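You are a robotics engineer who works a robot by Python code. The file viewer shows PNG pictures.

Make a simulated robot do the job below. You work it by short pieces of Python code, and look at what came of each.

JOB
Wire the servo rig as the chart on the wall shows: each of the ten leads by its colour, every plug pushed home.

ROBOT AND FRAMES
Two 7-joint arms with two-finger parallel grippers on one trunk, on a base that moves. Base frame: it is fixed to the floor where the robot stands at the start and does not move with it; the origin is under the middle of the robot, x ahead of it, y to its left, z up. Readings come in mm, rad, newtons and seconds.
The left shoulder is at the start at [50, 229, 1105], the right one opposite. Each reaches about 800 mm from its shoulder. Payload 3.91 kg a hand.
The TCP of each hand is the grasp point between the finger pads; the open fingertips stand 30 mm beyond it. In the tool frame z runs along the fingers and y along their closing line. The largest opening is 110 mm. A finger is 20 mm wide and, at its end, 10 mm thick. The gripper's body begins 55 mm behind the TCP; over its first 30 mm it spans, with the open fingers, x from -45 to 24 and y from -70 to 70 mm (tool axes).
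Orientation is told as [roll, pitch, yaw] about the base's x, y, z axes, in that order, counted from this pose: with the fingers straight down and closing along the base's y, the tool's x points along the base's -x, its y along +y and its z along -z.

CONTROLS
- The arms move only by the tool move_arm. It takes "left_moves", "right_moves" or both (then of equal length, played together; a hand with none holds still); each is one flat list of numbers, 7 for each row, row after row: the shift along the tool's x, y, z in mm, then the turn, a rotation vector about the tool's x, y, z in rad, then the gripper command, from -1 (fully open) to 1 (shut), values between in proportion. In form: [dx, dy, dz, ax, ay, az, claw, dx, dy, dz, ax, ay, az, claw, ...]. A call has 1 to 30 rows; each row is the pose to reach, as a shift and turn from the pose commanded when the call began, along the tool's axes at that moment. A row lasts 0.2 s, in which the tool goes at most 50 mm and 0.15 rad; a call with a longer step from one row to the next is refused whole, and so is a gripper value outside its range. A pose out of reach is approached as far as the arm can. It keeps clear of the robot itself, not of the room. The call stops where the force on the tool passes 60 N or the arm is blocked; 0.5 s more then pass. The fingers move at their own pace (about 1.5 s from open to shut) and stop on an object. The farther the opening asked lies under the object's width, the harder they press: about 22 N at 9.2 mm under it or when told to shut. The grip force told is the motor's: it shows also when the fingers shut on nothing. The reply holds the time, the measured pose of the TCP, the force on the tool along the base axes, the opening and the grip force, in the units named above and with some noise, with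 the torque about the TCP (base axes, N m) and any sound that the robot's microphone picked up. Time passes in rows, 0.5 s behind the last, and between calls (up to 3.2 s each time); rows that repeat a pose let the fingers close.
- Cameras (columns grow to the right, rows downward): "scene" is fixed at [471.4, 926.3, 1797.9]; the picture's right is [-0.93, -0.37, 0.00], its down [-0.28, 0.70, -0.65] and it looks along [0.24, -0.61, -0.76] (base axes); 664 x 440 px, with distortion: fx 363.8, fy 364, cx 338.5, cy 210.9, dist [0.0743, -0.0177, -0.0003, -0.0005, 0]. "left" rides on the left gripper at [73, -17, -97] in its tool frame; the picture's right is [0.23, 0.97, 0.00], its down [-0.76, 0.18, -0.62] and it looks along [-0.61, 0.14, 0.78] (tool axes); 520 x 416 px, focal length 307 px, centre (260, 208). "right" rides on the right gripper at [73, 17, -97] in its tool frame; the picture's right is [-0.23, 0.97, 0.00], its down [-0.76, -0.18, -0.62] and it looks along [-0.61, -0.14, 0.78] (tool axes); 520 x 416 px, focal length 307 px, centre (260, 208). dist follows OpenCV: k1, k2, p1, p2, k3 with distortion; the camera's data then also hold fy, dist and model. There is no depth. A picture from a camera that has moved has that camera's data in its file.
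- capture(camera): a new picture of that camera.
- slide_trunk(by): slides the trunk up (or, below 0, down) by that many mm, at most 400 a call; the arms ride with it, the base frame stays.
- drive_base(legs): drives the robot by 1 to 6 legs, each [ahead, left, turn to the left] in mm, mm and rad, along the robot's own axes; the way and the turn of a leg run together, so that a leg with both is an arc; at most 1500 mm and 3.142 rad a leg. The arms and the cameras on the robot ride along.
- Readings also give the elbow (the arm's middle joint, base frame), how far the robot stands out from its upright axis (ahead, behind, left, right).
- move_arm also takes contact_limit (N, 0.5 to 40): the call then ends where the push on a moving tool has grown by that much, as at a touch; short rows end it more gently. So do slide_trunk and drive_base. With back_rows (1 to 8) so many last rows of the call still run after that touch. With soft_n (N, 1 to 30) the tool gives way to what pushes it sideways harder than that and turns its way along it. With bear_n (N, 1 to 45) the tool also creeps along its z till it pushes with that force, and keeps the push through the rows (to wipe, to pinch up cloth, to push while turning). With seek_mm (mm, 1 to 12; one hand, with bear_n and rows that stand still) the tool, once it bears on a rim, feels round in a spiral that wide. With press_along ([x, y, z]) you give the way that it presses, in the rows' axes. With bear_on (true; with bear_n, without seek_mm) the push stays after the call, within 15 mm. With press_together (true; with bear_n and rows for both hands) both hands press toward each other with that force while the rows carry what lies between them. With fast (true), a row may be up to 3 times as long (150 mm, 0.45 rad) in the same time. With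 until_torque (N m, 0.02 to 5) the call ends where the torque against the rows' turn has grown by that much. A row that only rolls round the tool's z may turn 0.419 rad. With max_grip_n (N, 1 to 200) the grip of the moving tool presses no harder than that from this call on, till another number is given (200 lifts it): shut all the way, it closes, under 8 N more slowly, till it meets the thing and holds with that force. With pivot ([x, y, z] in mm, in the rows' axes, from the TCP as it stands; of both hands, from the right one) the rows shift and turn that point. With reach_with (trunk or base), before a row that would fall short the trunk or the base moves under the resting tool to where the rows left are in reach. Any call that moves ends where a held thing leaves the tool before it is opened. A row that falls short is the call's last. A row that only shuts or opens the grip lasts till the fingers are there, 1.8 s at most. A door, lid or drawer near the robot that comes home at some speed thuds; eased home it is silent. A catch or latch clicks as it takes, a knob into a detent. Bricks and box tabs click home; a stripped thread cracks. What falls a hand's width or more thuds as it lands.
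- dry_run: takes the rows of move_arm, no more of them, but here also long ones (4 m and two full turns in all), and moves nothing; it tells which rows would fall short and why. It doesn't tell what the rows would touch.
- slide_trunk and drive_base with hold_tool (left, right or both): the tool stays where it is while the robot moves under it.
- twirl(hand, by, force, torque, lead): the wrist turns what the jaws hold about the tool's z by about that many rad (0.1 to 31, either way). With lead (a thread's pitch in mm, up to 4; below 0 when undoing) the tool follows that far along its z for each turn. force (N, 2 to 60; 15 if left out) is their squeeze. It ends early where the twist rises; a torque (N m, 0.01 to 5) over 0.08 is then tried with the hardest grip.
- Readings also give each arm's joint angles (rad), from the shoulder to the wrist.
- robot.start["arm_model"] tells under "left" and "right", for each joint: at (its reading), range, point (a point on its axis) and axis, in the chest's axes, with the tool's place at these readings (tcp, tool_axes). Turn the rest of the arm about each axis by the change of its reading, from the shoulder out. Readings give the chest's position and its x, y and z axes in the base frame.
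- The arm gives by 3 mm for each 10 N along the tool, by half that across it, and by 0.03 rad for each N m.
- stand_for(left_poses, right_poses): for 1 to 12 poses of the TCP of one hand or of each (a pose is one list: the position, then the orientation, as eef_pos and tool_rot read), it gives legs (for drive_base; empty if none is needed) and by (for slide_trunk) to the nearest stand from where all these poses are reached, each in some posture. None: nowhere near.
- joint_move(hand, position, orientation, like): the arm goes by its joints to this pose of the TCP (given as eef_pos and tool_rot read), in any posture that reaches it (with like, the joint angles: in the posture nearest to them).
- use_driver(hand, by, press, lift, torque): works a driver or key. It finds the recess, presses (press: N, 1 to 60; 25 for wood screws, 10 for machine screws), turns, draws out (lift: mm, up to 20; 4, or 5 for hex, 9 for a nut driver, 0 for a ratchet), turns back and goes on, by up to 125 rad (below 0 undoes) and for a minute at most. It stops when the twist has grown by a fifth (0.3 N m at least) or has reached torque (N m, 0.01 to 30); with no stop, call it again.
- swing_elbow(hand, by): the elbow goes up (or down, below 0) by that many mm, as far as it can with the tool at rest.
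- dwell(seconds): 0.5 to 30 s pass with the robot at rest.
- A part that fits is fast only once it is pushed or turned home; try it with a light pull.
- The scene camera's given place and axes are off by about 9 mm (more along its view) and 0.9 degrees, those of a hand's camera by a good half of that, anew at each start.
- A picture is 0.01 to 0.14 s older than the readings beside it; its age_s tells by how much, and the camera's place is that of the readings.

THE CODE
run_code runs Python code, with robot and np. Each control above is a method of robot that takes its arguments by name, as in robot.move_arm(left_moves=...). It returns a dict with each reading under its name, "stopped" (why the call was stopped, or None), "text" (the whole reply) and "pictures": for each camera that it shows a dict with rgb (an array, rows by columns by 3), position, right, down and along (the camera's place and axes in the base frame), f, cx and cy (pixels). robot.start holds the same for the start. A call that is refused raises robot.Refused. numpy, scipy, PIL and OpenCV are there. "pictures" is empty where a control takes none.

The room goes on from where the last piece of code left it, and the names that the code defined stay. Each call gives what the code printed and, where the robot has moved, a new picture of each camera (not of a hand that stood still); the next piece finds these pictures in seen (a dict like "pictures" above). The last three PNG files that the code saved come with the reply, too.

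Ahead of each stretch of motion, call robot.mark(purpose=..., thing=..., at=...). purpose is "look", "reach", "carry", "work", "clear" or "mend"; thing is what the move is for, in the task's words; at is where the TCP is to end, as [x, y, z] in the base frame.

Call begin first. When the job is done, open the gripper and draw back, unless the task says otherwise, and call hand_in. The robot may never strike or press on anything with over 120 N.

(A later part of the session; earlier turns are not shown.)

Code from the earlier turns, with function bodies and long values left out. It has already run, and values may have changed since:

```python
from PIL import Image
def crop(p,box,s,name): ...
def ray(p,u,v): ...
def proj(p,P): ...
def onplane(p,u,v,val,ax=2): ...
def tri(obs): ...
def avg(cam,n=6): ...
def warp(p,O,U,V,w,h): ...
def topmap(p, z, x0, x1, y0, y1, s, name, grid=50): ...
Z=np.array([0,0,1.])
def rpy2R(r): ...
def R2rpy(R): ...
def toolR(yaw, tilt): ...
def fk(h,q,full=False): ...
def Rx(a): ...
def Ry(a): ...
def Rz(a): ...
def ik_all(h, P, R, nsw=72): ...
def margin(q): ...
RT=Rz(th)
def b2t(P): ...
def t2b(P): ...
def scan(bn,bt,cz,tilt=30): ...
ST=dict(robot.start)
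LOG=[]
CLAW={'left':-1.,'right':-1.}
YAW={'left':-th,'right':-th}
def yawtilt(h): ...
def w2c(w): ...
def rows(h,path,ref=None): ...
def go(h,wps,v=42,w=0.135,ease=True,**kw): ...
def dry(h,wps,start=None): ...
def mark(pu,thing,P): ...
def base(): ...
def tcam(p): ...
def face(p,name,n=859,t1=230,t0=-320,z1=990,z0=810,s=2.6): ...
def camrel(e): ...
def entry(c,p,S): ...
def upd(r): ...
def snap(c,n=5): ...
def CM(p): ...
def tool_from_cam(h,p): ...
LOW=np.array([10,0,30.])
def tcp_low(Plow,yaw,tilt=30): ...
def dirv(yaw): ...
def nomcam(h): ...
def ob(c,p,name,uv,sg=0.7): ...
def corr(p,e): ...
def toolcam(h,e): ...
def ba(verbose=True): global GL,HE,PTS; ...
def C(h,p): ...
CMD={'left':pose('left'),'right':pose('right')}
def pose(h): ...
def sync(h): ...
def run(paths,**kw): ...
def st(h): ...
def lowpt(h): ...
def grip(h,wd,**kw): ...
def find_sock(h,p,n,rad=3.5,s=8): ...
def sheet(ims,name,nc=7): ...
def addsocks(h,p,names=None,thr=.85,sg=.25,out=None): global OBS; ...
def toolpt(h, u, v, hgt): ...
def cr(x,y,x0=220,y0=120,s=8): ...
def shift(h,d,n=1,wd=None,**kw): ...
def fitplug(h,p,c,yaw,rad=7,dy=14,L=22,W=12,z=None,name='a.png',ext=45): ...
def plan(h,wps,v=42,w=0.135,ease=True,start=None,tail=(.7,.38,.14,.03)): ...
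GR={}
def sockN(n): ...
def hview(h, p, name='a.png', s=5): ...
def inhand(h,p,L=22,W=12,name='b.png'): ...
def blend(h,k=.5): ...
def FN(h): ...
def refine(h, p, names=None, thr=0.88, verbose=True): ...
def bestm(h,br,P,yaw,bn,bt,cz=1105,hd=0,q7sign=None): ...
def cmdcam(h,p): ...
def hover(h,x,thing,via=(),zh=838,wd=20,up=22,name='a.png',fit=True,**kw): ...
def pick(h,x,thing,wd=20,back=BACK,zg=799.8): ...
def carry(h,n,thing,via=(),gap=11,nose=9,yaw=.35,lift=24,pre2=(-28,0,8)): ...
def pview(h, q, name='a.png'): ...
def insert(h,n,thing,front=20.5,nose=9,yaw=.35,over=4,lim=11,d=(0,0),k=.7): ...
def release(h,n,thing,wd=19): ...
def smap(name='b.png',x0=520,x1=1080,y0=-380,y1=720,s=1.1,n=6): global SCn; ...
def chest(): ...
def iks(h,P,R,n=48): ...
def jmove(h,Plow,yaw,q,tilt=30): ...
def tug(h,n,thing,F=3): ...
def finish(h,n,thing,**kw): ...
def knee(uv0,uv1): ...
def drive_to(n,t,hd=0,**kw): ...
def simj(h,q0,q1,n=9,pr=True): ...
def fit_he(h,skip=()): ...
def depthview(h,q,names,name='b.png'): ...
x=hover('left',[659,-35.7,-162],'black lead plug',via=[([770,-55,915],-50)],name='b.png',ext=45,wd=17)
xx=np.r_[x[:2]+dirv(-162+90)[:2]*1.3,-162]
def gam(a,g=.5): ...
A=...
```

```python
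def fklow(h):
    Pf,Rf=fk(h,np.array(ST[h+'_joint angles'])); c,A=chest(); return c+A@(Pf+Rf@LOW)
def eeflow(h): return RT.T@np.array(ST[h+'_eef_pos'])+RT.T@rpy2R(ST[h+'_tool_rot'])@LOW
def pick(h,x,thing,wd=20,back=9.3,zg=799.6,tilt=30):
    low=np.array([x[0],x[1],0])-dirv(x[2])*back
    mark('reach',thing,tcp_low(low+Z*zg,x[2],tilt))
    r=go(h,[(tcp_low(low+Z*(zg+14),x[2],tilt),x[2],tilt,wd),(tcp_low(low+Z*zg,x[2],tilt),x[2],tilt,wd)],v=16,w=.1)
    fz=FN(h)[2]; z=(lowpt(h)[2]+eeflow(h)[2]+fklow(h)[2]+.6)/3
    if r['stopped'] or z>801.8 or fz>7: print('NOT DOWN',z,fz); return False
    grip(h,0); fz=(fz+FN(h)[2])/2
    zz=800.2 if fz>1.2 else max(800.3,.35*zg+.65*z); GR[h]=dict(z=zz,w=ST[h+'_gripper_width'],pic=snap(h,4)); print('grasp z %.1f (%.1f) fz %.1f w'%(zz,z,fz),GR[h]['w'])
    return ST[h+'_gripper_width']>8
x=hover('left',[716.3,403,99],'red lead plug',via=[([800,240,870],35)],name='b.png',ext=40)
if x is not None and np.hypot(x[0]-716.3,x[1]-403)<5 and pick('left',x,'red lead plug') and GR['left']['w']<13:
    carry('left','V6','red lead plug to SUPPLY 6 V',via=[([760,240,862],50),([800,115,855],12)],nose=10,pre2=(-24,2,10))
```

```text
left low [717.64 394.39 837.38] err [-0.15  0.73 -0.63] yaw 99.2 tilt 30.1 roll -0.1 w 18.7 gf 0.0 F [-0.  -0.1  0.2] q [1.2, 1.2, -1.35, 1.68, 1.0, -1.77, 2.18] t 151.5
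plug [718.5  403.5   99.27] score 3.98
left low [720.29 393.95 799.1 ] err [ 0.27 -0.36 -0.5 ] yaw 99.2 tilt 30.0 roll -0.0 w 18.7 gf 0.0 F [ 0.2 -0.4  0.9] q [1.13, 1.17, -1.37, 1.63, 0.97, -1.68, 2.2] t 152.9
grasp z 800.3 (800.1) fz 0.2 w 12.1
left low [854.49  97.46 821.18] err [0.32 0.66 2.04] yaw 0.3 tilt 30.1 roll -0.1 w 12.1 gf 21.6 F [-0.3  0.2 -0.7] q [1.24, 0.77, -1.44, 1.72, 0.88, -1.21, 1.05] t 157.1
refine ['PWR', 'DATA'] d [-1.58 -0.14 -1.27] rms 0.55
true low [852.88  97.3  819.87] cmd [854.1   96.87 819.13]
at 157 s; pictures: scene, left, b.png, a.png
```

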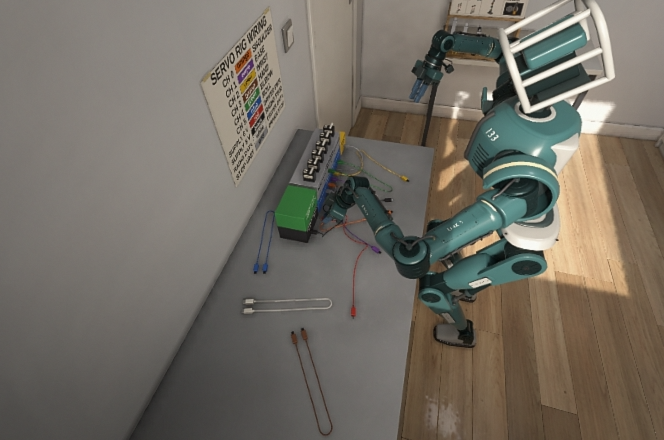

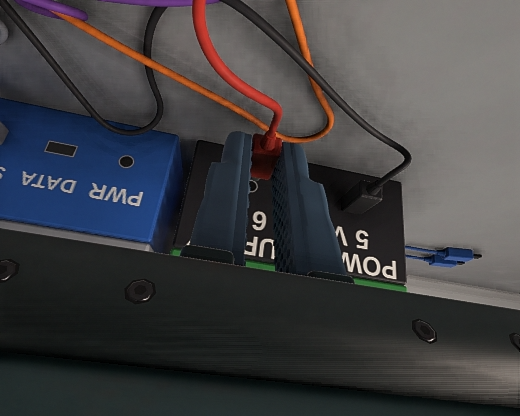

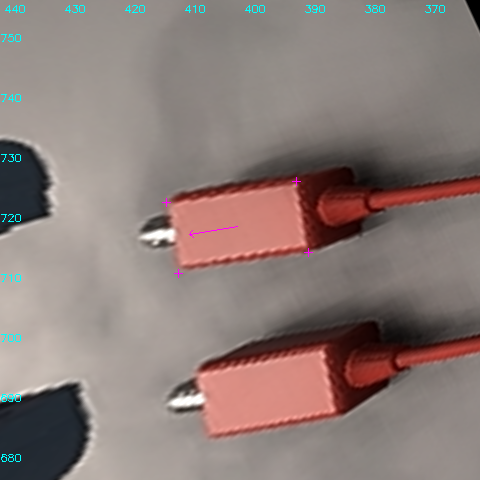

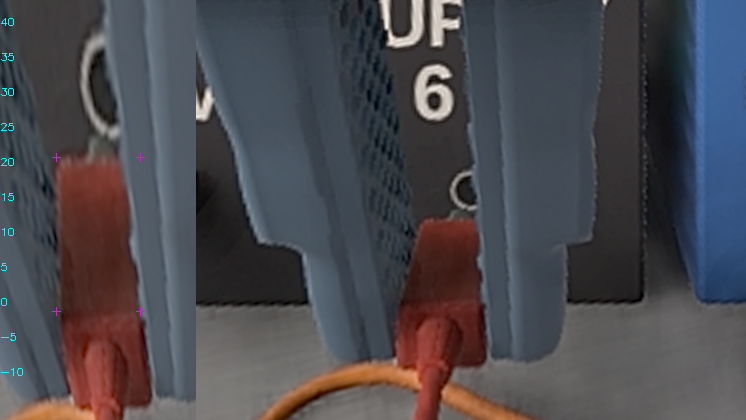

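```python
ok=finish('left','V6','red lead plug',front=20,nose=10)
smap(x0=520,x1=920,y0=-300,y1=500,s=1.4)
```

```text
>> ['heard: snap']
left low [875.23  97.51 817.95] err [-1.99  0.52 -1.15] yaw 0.4 tilt 29.7 roll 0.0 w 12.1 gf 21.9 F [-6.1  1.8  0.3] q [1.25, 0.72, -1.44, 1.61, 0.9, -1.2, 0.99] t 159.4
refine ['PWR', 'DATA'] d [-0.96 -0.03  1.08] rms 0.61
home expected [873.4   96.95 819.13] true-home [ 0.89  0.49 -0.09]
pull 2.9 N moved [-1.1 -1.6  0.7]
left low [875.32  97.94 820.28] err [0.51 0.96 1.13] yaw 0.3 tilt 30.1 roll 0.0 w 18.9 gf 0.1 F [0.6 0.8 0.4] q [1.25, 0.72, -1.44, 1.62, 0.9, -1.19, 0.99] t 161.0
refine ['PWR', 'DATA'] d [-1.51 -0.05 -0.38] rms 0.54
at 161 s; pictures: scene, left, a.png, b.png
```

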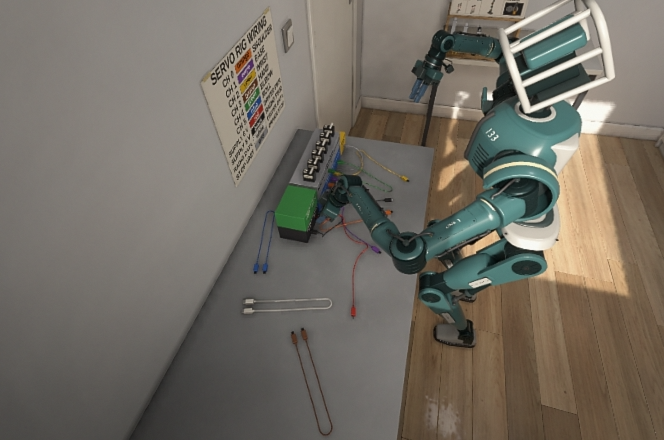

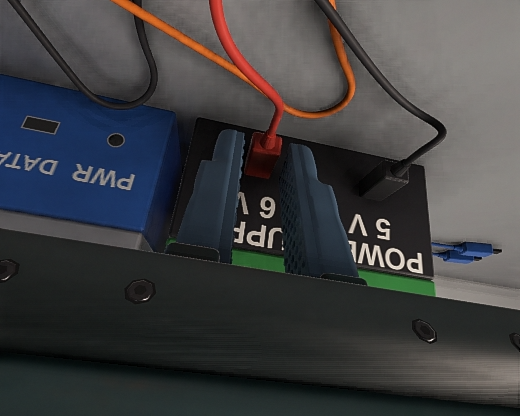

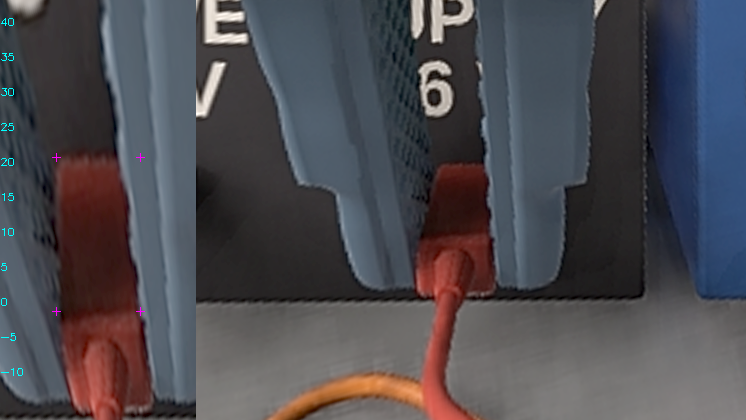

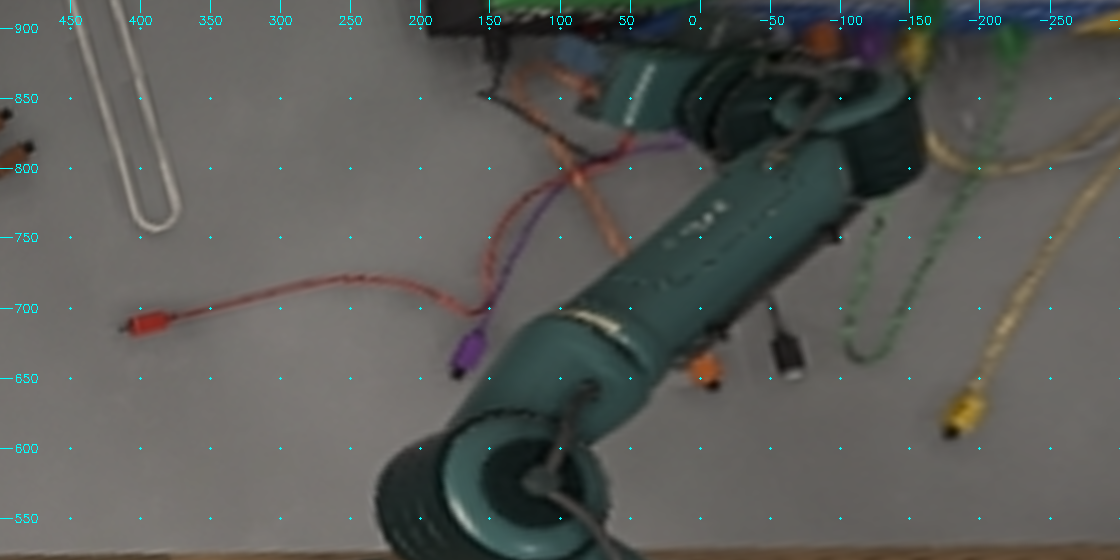

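```python
x=hover('left',[690.5,396,101],'red lead, second plug',via=[([790,200,880],35)],name='b.png',ext=30)
if x is not None and np.hypot(x[0]-690.5,x[1]-396)<6 and pick('left',x,'red lead, second plug') and GR['left']['w']<13:
    carry('left','PWR','red lead plug to DRIVER PWR',via=[([770,240,875],52),([795,70,872],12)],nose=10,pre2=(-24,2,12))
```

```text
left low [694.33 384.96 836.72] err [ 2.11 -1.68 -1.27] yaw 101.2 tilt 30.0 roll 0.1 w 18.9 gf 0.1 F [-0.5  0.6 -0.9] q [1.16, 1.25, -1.33, 1.77, 1.02, -1.79, 2.26] t 164.7
plug [691.6  394.5  103.52] score 3.93
left low [695.21 385.36 800.41] err [ 1.44 -0.06  0.81] yaw 103.4 tilt 29.9 roll 0.0 w 18.9 gf 0.0 F [-0.7  0.4  0.5] q [1.09, 1.21, -1.35, 1.71, 0.99, -1.73, 2.32] t 166.0
grasp z 800.4 (800.8) fz 0.4 w 11.8
left low [854.93  28.48 818.48] err [ 0.49 -0.87 -0.73] yaw 0.3 tilt 29.9 roll 0.1 w 11.9 gf 22.0 F [-0.6 -0.2  0.1] q [1.28, 0.59, -1.49, 1.67, 0.85, -1.29, 1.17] t 170.7
refine ['DATA'] d [ 0.02  0.22 -0.01] rms 0.03
true low [854.95  28.72 818.48] cmd [854.49  29.31 819.22]
at 171 s; pictures: scene, left, b.png, a.png
```

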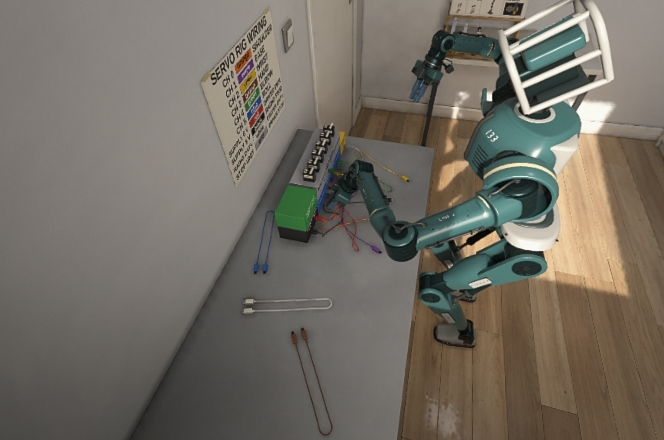

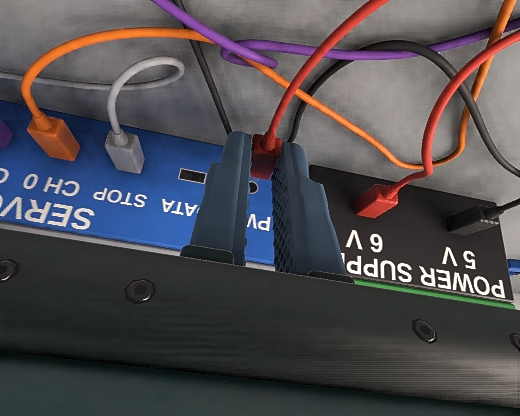

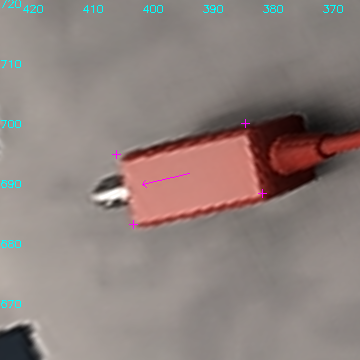

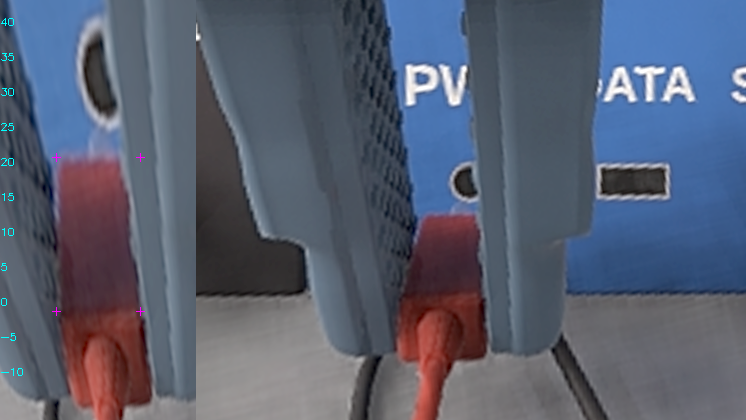

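```python
ok=finish('left','PWR','red lead plug',front=20.3,nose=10)
smap(x0=520,x1=1060,y0=-300,y1=720,s=1.2)
```

```text
>> ['heard: snap']
left low [875.59  28.43 819.73] err [-1.57 -1.01  0.58] yaw 0.3 tilt 29.4 roll 0.1 w 11.8 gf 21.9 F [-5.9 -0.1 -2.2] q [1.29, 0.55, -1.47, 1.57, 0.88, -1.26, 1.1] t 172.9
refine ['DATA'] d [-0.64  0.79 -1.32] rms 0.12
home expected [873.49  29.39 819.22] true-home [ 1.43 -0.14 -0.84]
pull 0.7 N moved [-0.7 -0.   0.5]
WEAK PULL
at 174 s; pictures: scene, left, a.png, b.png
```

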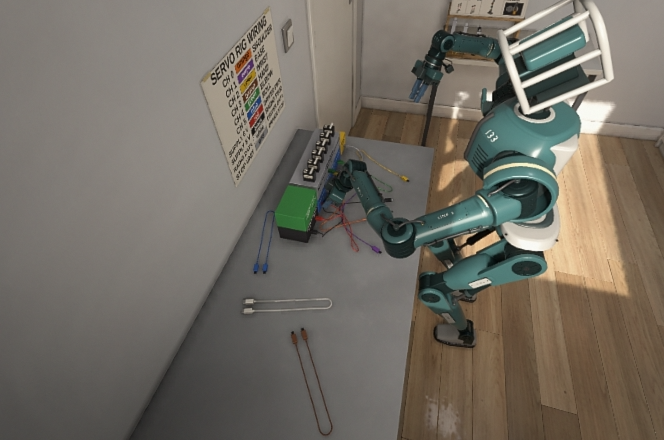

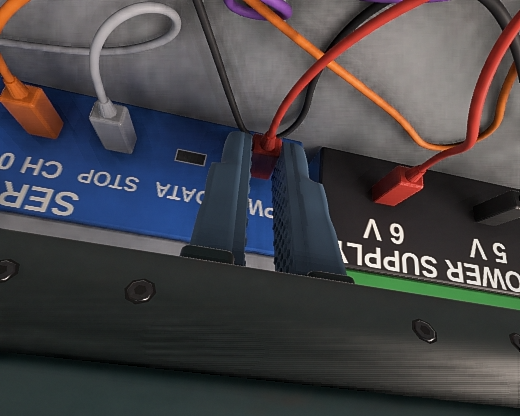

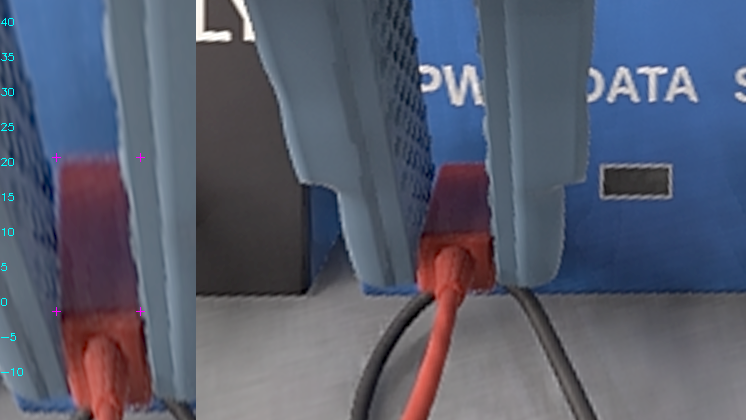

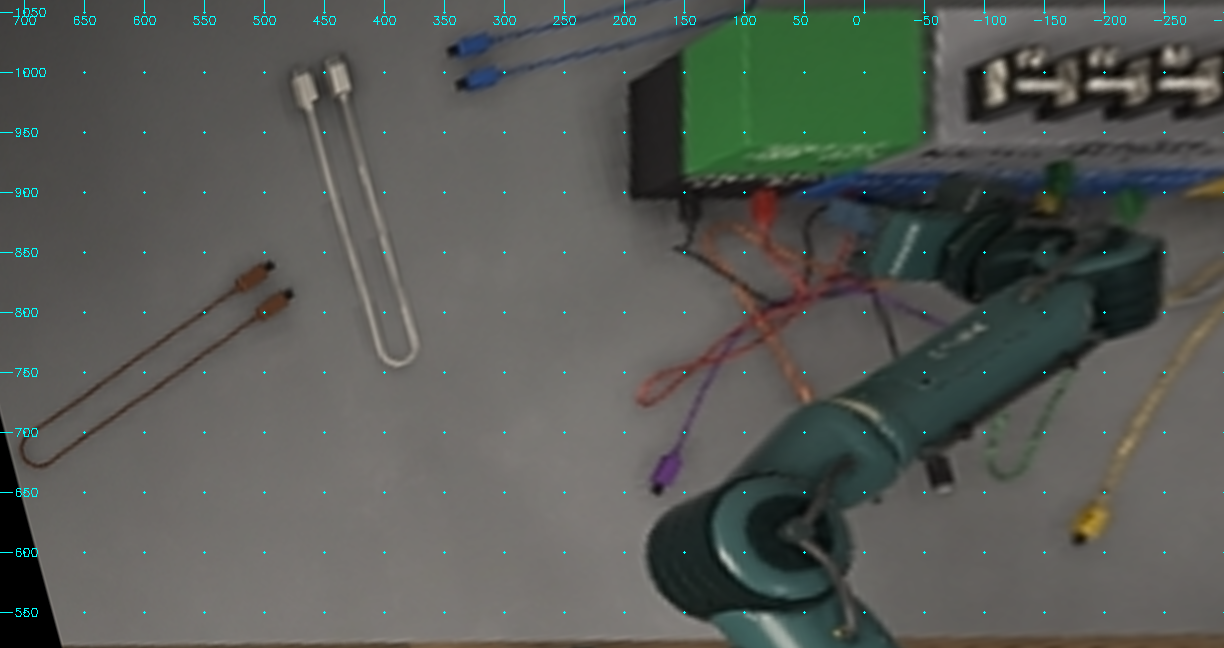

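```python
P,R=CMD['left']; q0=fklow('left'); mark('work','red lead plug: light pull',P)
r=run({'left':[(P-dirv(.35)*1.0,R,1.)]*3}); print(FN('left'),fklow('left')-q0)
if FN('left')[0]>1.5: release('left','PWR','red lead plug')
```

```text
[ 4.32 -2.48 -3.2 ] [ 0.39 -0.66 -1.34]
left low [873.81  29.59 820.08] err [-0.18  0.29  0.85] yaw 0.3 tilt 30.1 roll -0.2 w 19.2 gf 0.1 F [ 0.1 -0.1  0.2] q [1.29, 0.56, -1.47, 1.58, 0.87, -1.26, 1.11] t 175.3
no sockets
at 175 s; pictures: scene, left
```

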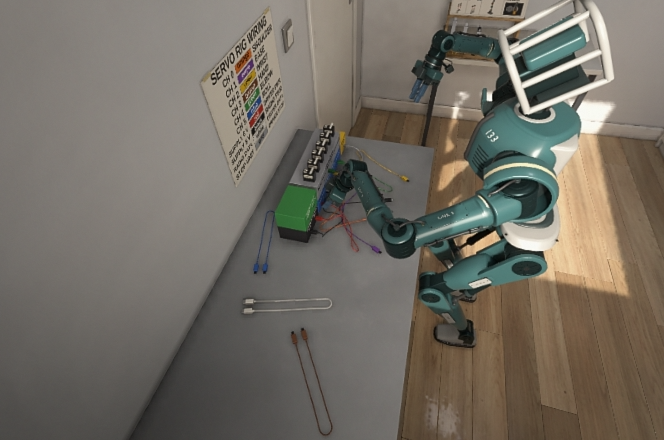

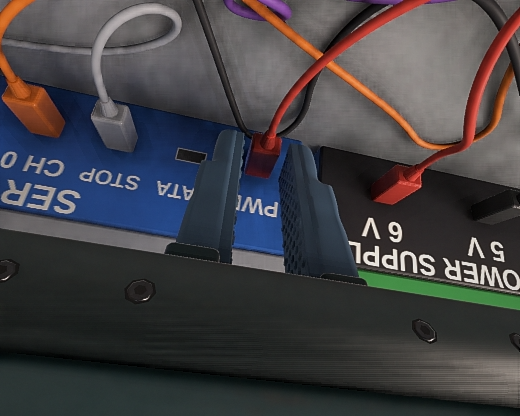

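```python
x=hover('left',[668.3,-62,-162],'black lead, second plug',via=[([785,0,880],-45)],name='b.png',ext=55)
```

```text
left low [678.85 -59.5  839.14] err [ 1.52 -0.39  1.14] yaw -162.0 tilt 30.0 roll 0.1 w 19.2 gf 0.1 F [-0.7  0.7  0.6] q [1.32, 0.4, -1.46, 1.51, 1.86, -1.65, -1.71] t 180.7
plug [ 670.    -61.6  -160.73] score 3.27
at 181 s; pictures: scene, left, b.png
```

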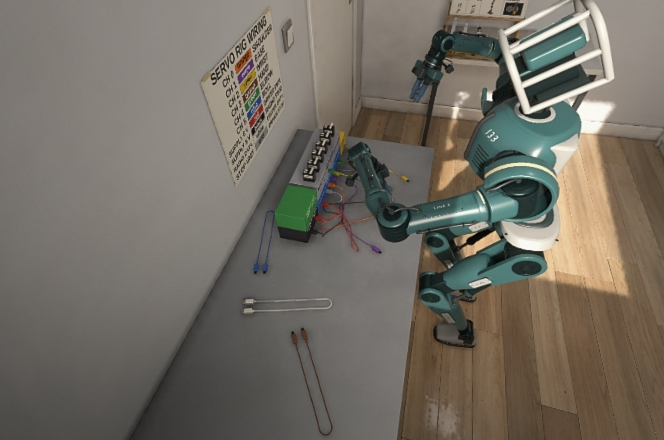

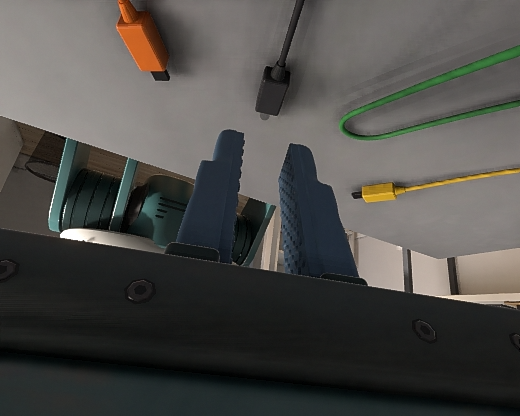

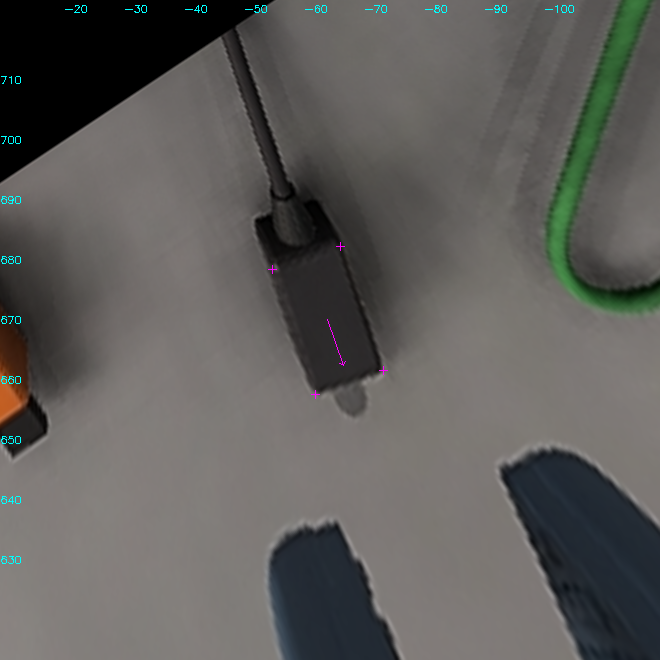

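```python
if pick('left',x,'black lead, second plug') and GR['left']['w']<13:
    carry('left','RPWR','black lead plug to RADIO PWR',via=[([735,5,868],-110),([795,115,893],-38)],nose=10,pre2=(-26,-3,5))
    smap(x0=520,x1=920,y0=-300,y1=450,s=1.5)
```

```text
left low [678.7  -58.05 799.47] err [-0.07  0.49 -0.13] yaw -160.9 tilt 30.0 roll 0.0 w 19.2 gf 0.0 F [-0.1  0.   0.5] q [1.26, 0.39, -1.5, 1.47, 1.81, -1.58, -1.75] t 182.1
grasp z 800.3 (800.3) fz 1.2 w 11.9
left low [852.04 157.48 883.81] err [-1.68  0.7  -0.21] yaw 0.2 tilt 29.9 roll -0.1 w 12.0 gf 22.0 F [-0.2 -0.2 -0.3] q [1.38, 0.93, -1.42, 1.77, 1.06, -1.24, 0.9] t 187.8
refine ['RDATA'] d [-0.19 -0.63 -0.13] rms 0.08
true low [851.84 156.81 883.67] cmd [853.75 156.82 884.02]
at 188 s; pictures: scene, left, a.png, b.png
```

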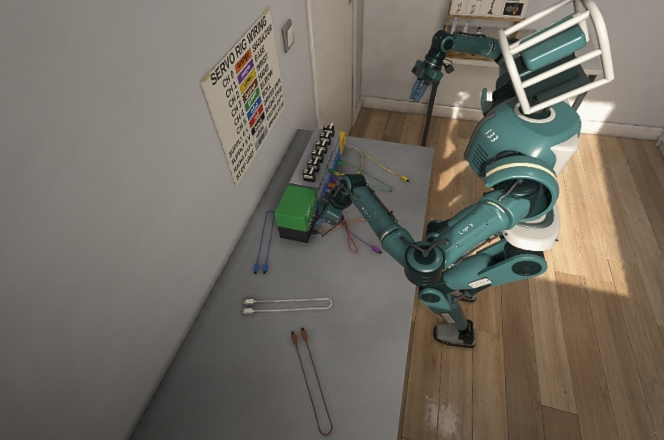

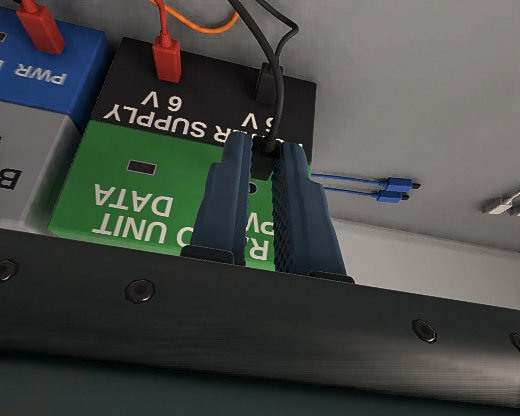

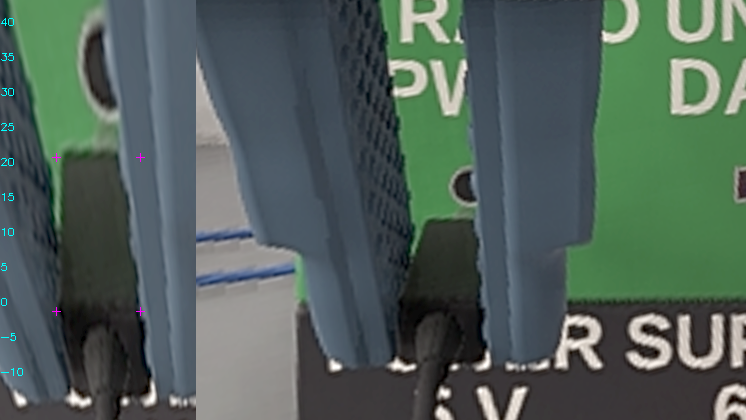

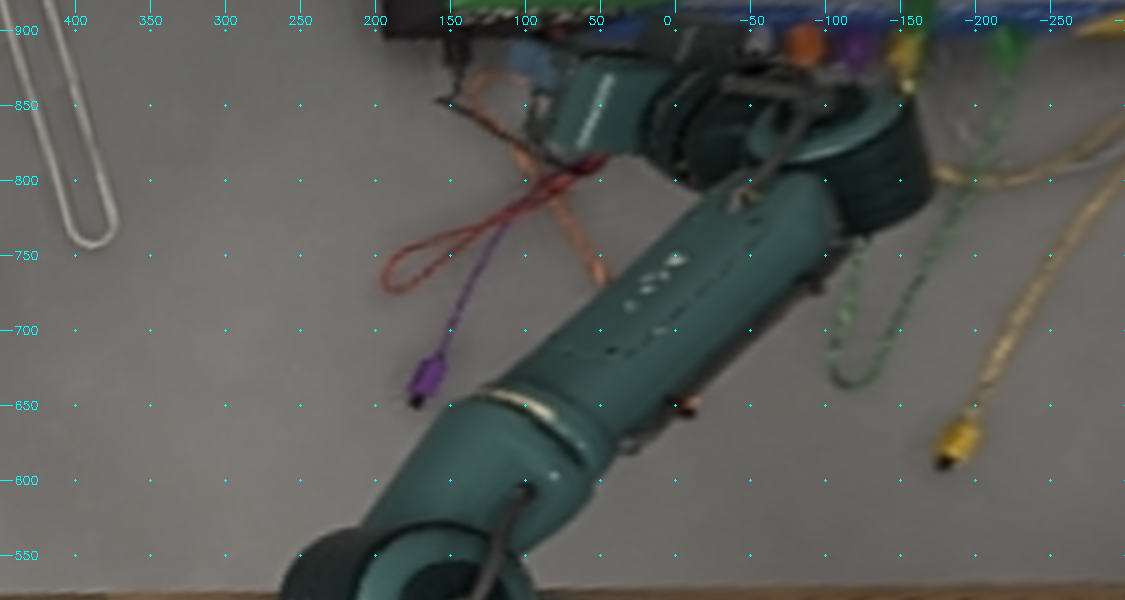

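```python
def finish(h,n,thing,**kw):
    ok=insert(h,n,thing+' into '+n,**kw)
    if not ok: print('NO SNAP'); return False
    f=tug(h,n,thing,F=3.3)
    if f<1.2:
        P,R=CMD[h]; run({h:[(P-dirv(.35)*.8,R,1.)]*3}); f=FN(h)[0]; print('pull again %.1f'%f)
    if f<1.2: print('WEAK PULL'); return False
    release(h,n,thing); return True
ok=finish('left','RPWR','black lead plug',front=21,nose=10)
if ok:
    l0=CMD['left'][0]+CMD['left'][1]@LOW
    wp=[(tcp_low(l0+[-8,0,24],0),0,30),(tcp_low([850,255,925],8),8,30,25)]
    mark('clear','black lead plug',wp[-1][0]); r=go('left',wp)
    mark('reach','white lead plug',tcp_low([855,385,925],8)); r=drive_to(290,30)
    x=hover('left',[996.9,438.8,15],'white lead plug',via=[([945,425,885],13)],up=0,name='b.png',ext=45,wd=24,W=16)
```

```text
>> ['heard: snap']
left low [873.94 157.23 883.89] err [-1.94  0.17 -0.1 ] yaw 0.5 tilt 29.7 roll 0.3 w 11.9 gf 22.0 F [-6.8  1.5  0.8] q [1.39, 0.87, -1.42, 1.66, 1.07, -1.24, 0.85] t 190.0
refine ['RDATA'] d [-0.28 -0.03 -0.54] rms 0.06
home expected [872.05 156.89 884.02] true-home [ 1.59  0.32 -0.7 ]
pull 1.9 N moved [-1.   0.1  0.1]
left low [872.92 158.   883.59] err [-0.17  0.93 -0.45] yaw 0.5 tilt 30.1 roll 0.3 w 19.1 gf 0.0 F [-1.1 -1.4  0.2] q [1.39, 0.88, -1.42, 1.68, 1.06, -1.23, 0.86] t 191.7
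refine ['RDATA'] d [-0.07 -0.92  0.16] rms 0.08
left low [851.17 254.74 925.88] err [ 1.2  -0.28  0.88] yaw 8.1 tilt 30.0 roll 0.0 w 25.3 gf 0.1 F [-0.4  1.2  0.3] q [1.44, 1.1, -1.37, 1.71, 1.16, -1.28, 0.78] t 193.5
chest [ 286.86  -31.31 1110.4 ] hd 0.0 stopped in leg 1: the robot was blocked (the scanner: something stands in the base's way); the commanded pose is now the measured one
   >> ['stops so far: 1']
left low [987.78 435.06 837.05] err [ 0.   -1.15 -0.96] yaw 14.8 tilt 30.0 roll -0.2 w 23.8 gf 0.0 F [ 1.4  0.  -0.1] q [1.35, 0.65, -1.3, 0.59, 1.26, -0.98, 0.22] t 199.9
plug [998.5  437.4   15.52] score 2.73
at 200 s; pictures: scene, right, left, a.png, b.png
```

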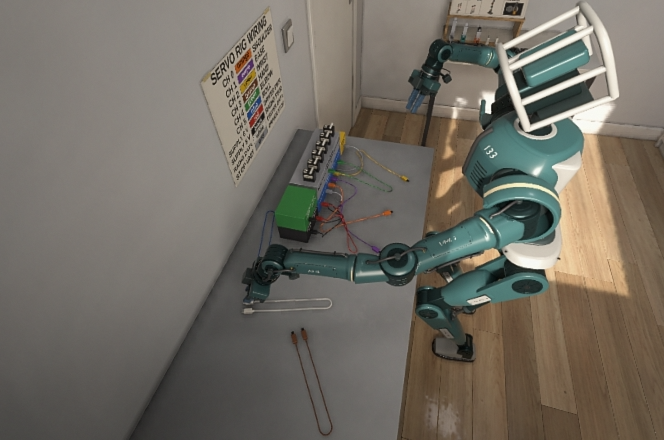

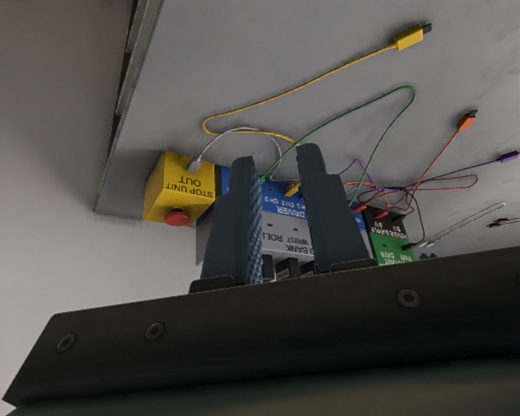

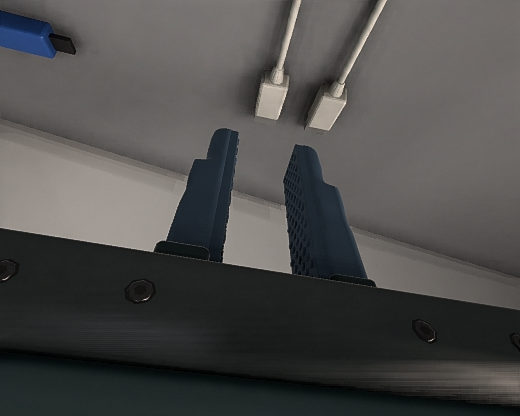

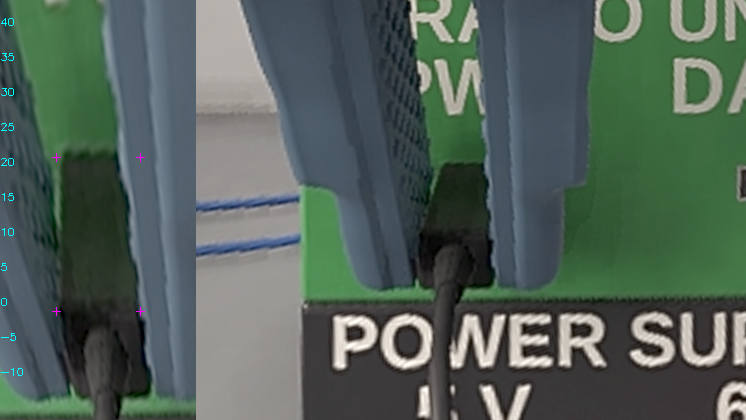

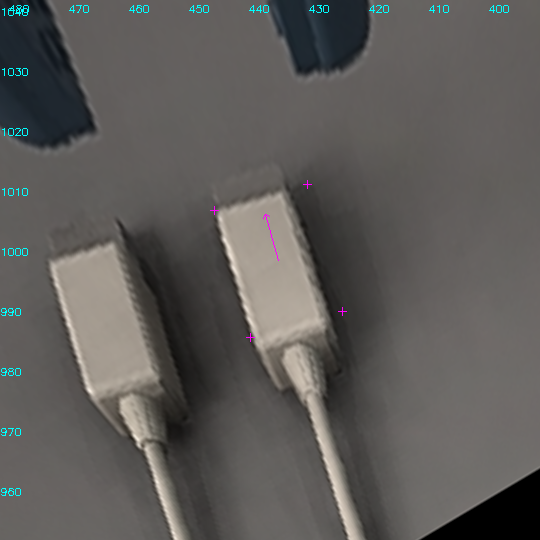

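```python
x=fitplug('left',GR['left_hov'],[997.5,438.5],15,name='b.png',ext=30); XW=fitplug('left',GR['left_hov'],[988,466],15,name=None)
low=np.array([x[0],x[1],0])-dirv(x[2])*9.3; dry('left',[(tcp_low(low+Z*799.6,x[2]),x[2],30)])
if pick('left',x,'white lead plug') and GR['left']['w']<13.5:
    carry('left','DATA','white lead plug to DRIVER DATA',via=[([850,330,880],10),([765,150,905],4),([775,10,880],1)],nose=10,pre2=(-24,0,12))
    smap(x0=520,x1=1060,y0=-300,y1=720,s=1.2)
```

```text
plug [998.   439.    17.27] score 3.42
plug [989.6  467.    16.52] score 3.32
every row is in reach
   >> ['stops so far: 1']
left low [987.96 436.33 799.82] err [-1.29  0.13  0.2 ] yaw 17.4 tilt 30.2 roll -0.1 w 19.9 gf 0.0 F [-0.2  0.4  1.1] q [1.29, 0.59, -1.29, 0.49, 1.24, -0.91, 0.24] t 201.1
   >> ['stops so far: 1']
grasp z 800.2 (799.8) fz 1.7 w 12.0
   >> ['stops so far: 1']
left low [853.74  -4.36 819.47] err [-0.85 -0.58  0.44] yaw 0.6 tilt 29.8 roll -0.1 w 12.0 gf 22.3 F [ 0.1  0.2 -0.1] q [1.32, 0.3, -1.53, 1.52, 0.84, -1.36, 1.3] t 206.0
no sockets
true low [853.74  -4.36 819.47] cmd [854.68  -3.77 819.05]
at 206 s; pictures: scene, left, a.png, b.png
```

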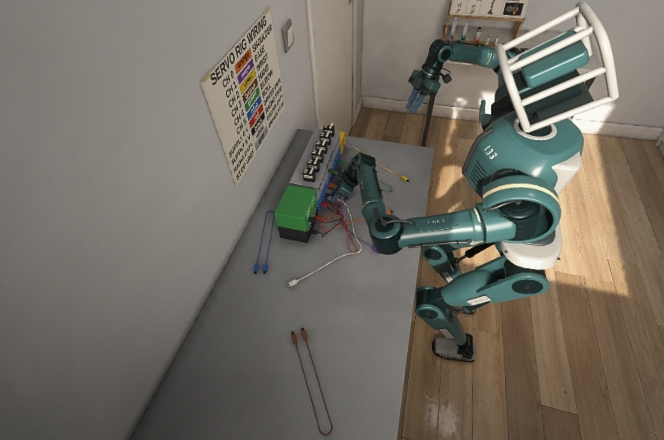

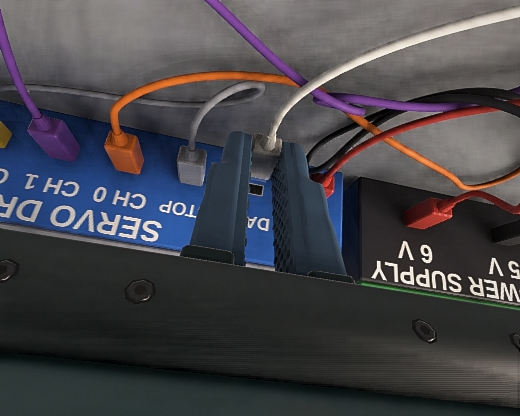

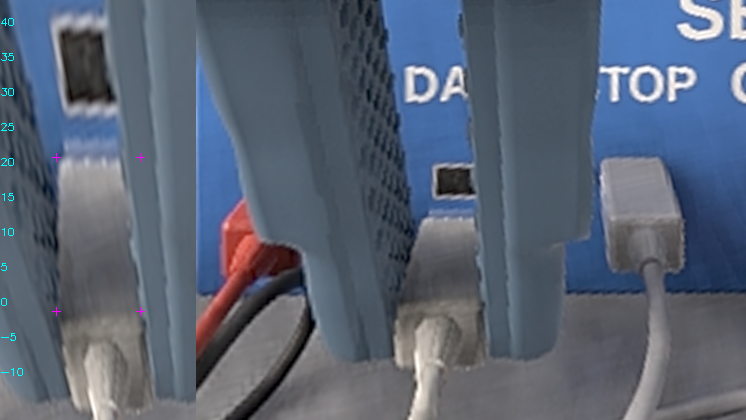

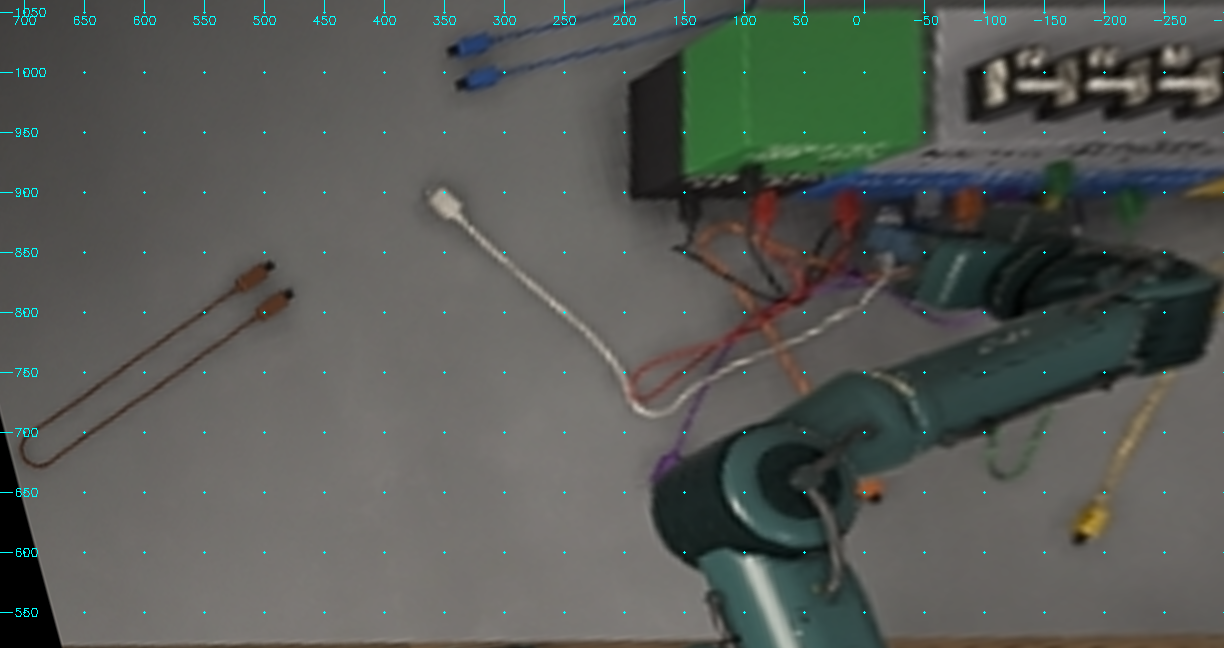

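```python
_run=run
def run(paths,**kw):
    n=max(len(p) for p in paths.values())
    paths={h:p+[p[-1]]*(n-len(p)) for h,p in paths.items()}
    k=int(np.ceil(n/30)); m=int(np.ceil(n/k))
    for i in range(0,n,m):
        a={h+'_moves':rows(h,p[i:i+m],CMD[h]) for h,p in paths.items()}
        r=upd(robot.move_arm(**a,**kw))
        for h,p in paths.items():
            CLAW[h]=p[i:i+m][-1][2]; CMD[h]=p[i:i+m][-1][:2]
            for _,R,_ in p[i:i+m]:
                y=np.arctan2(-R[0,1],R[1,1]); YAW[h]=y+2*np.pi*np.round((YAW[h]-y)/(2*np.pi))
        extra=[l for l in r['text'].split('\n') if not l.startswith(('time_s','left_','right_','trunk tr','robot x','stands out','chest ','right joints allow','left joints allow','stops so far'))]
        if extra: print('   >>',extra)
        if r['stopped'] or 'bear_n' in kw or 'soft_n' in kw:
            for h in paths: sync(h)
        if r['stopped']: break
    return r
def nudge(h,d): q=dict(GR[h+'_pre']); q['position']=q['position']+np.array(d,float); GR[h+'_pre']=q
nudge('left',[0.2,.19,-.9])
ok=finish('left','DATA','white lead plug',front=20,nose=10.5)
```

```text
left low [875.21  -4.31 819.94] err [-2.42 -0.67  0.96] yaw 0.3 tilt 29.4 roll 0.0 w 12.0 gf 21.6 F [-6.3  1.6 -0.9] q [1.32, 0.27, -1.52, 1.41, 0.86, -1.32, 1.22] t 208.2
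no sockets
home expected [873.98  -3.69 819.05] true-home [ 1.23 -0.62  0.89]
NO SNAP
at 208 s; pictures: scene, left, a.png
```

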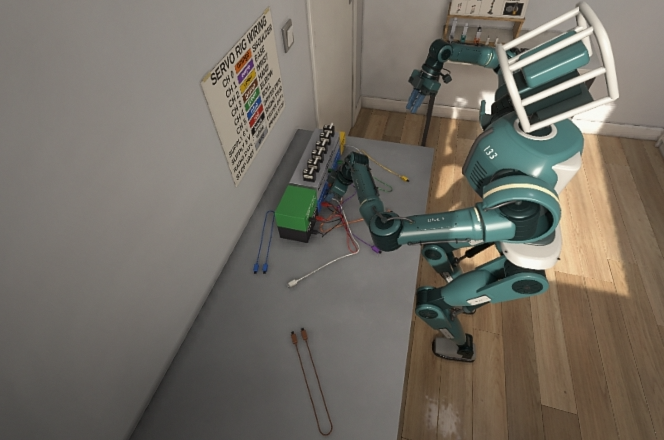

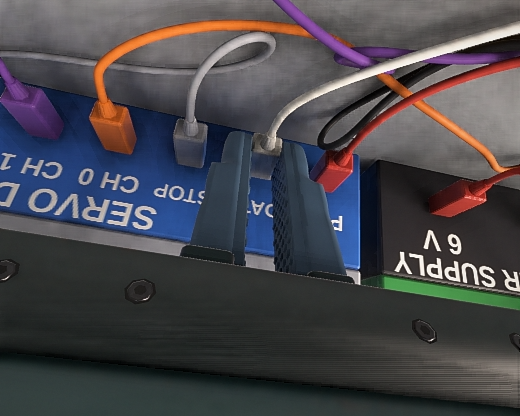

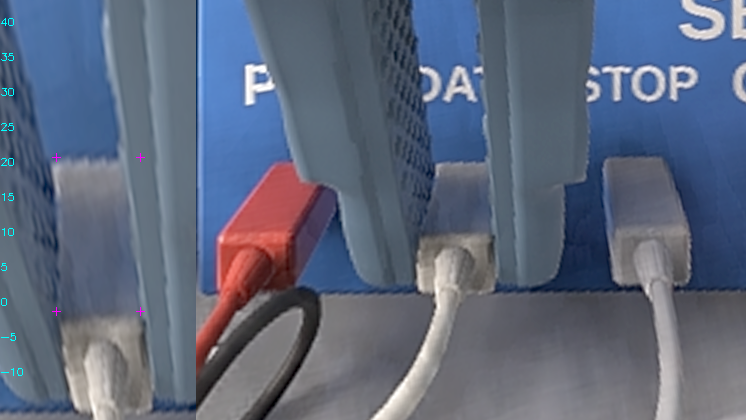

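```python
P,R=CMD['left']; q0=fklow('left')
r=run({'left':[(P+dirv(.35)*d,R,1.) for d in (1.3,2.6,2.6,2.6)]}); st('left'); print(fklow('left')-q0)
p=snap('left',4); pview('left',p)
```

```text
>> ['heard: snap']
left low [876.14  -3.51 818.85] err [-4.05  0.17 -0.12] yaw 0.3 tilt 29.3 roll -0.0 w 12.0 gf 22.3 F [-8.1  0.8 -0.8] q [1.32, 0.26, -1.52, 1.4, 0.86, -1.32, 1.22] t 209.1
[ 1.36 -0.91  0.18]
at 209 s; pictures: scene, a.png
```

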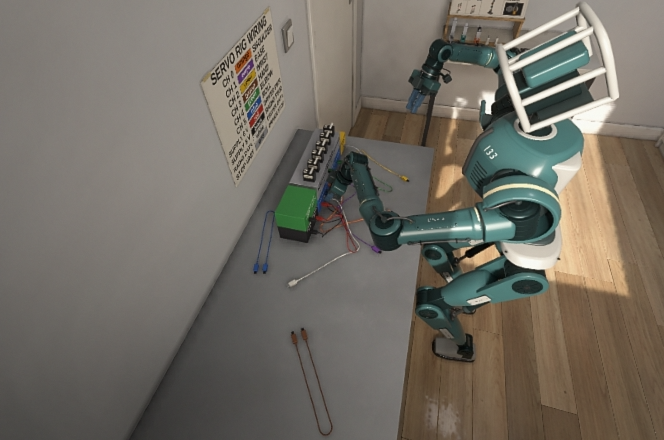

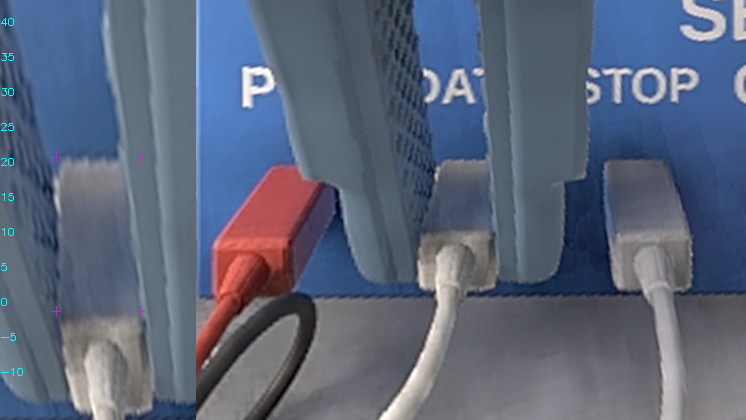

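```python
f=tug('left','DATA','white lead plug',F=3.3)
if f>1.2:
    release('left','DATA','white lead plug')
    x=hover('left',[894,349,50],'white lead, second plug',via=[([790,60,915],8),([810,250,905],32)],name='b.png',ext=40,rad=9,dy=20)
```

```text
pull 1.5 N moved [-0.8 -0.2  0.9]
left low [877.54  -5.34 820.06] err [ 0.54 -1.57  1.01] yaw 0.3 tilt 29.9 roll -0.2 w 19.0 gf 0.0 F [-0.2  0.3  0.1] q [1.32, 0.27, -1.52, 1.41, 0.85, -1.32, 1.23] t 210.7
no sockets
left low [887.46 342.99 837.7 ] err [-0.4   1.36 -0.28] yaw 49.9 tilt 29.8 roll -0.0 w 19.0 gf 0.1 F [-0.3  0.8  0.6] q [1.32, 0.81, -1.41, 1.38, 0.88, -1.45, 1.48] t 214.0
plug [893.  348.7  47.5] score 3.72
at 214 s; pictures: scene, left, b.png
```

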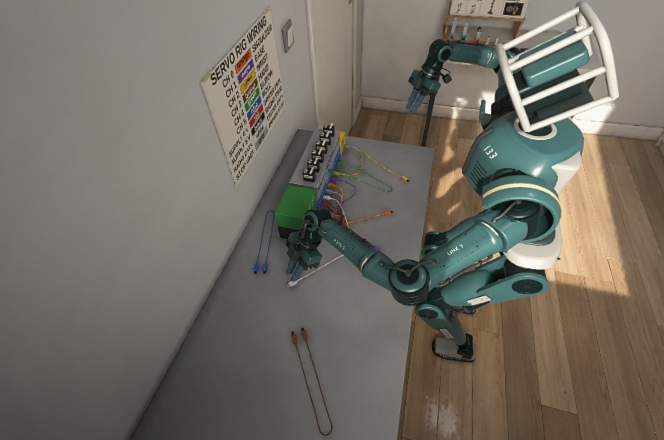

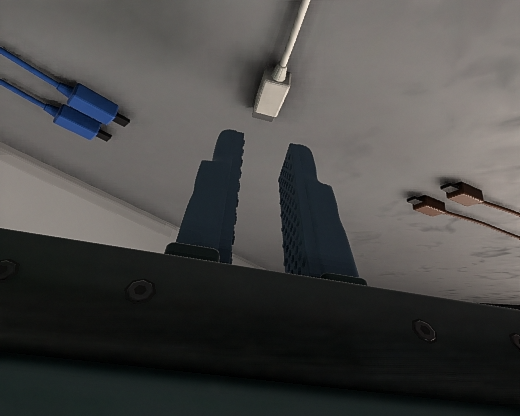

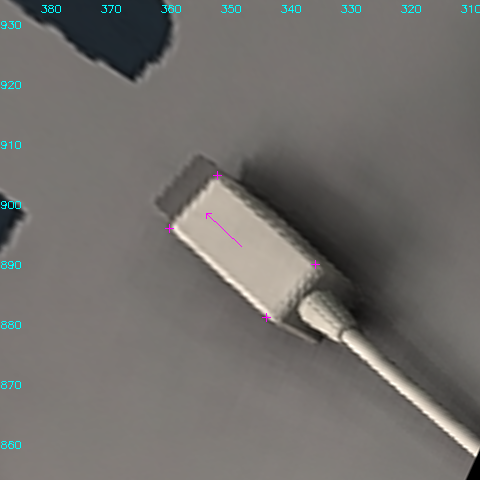

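```python
if pick('left',x,'white lead, second plug') and GR['left']['w']<13.5:
    carry('left','RDATA','white lead plug to RADIO DATA',via=[([815,270,890],28),([790,140,915],8)],nose=10.5,pre2=(-24,2,9))
```

```text
left low [886.65 341.5  799.74] err [-0.03 -0.34  0.15] yaw 47.6 tilt 29.9 roll 0.0 w 19.0 gf 0.1 F [0.  1.1 2.7] q [1.27, 0.81, -1.46, 1.37, 0.86, -1.35, 1.49] t 215.9
grasp z 800.2 (800.1) fz 3.0 w 12.1
left low [853.    98.07 882.62] err [-0.54  1.23 -1.29] yaw 0.2 tilt 29.9 roll 0.1 w 12.0 gf 21.7 F [ 0.7  0.3 -0.2] q [1.4, 0.6, -1.45, 1.73, 0.97, -1.4, 1.15] t 220.0
refine ['BASE'] d [-0.27 -0.93 -0.09] rms 0.10
true low [852.72  97.09 882.51] cmd [853.6   96.83 883.92]
at 220 s; pictures: scene, left, a.png
```

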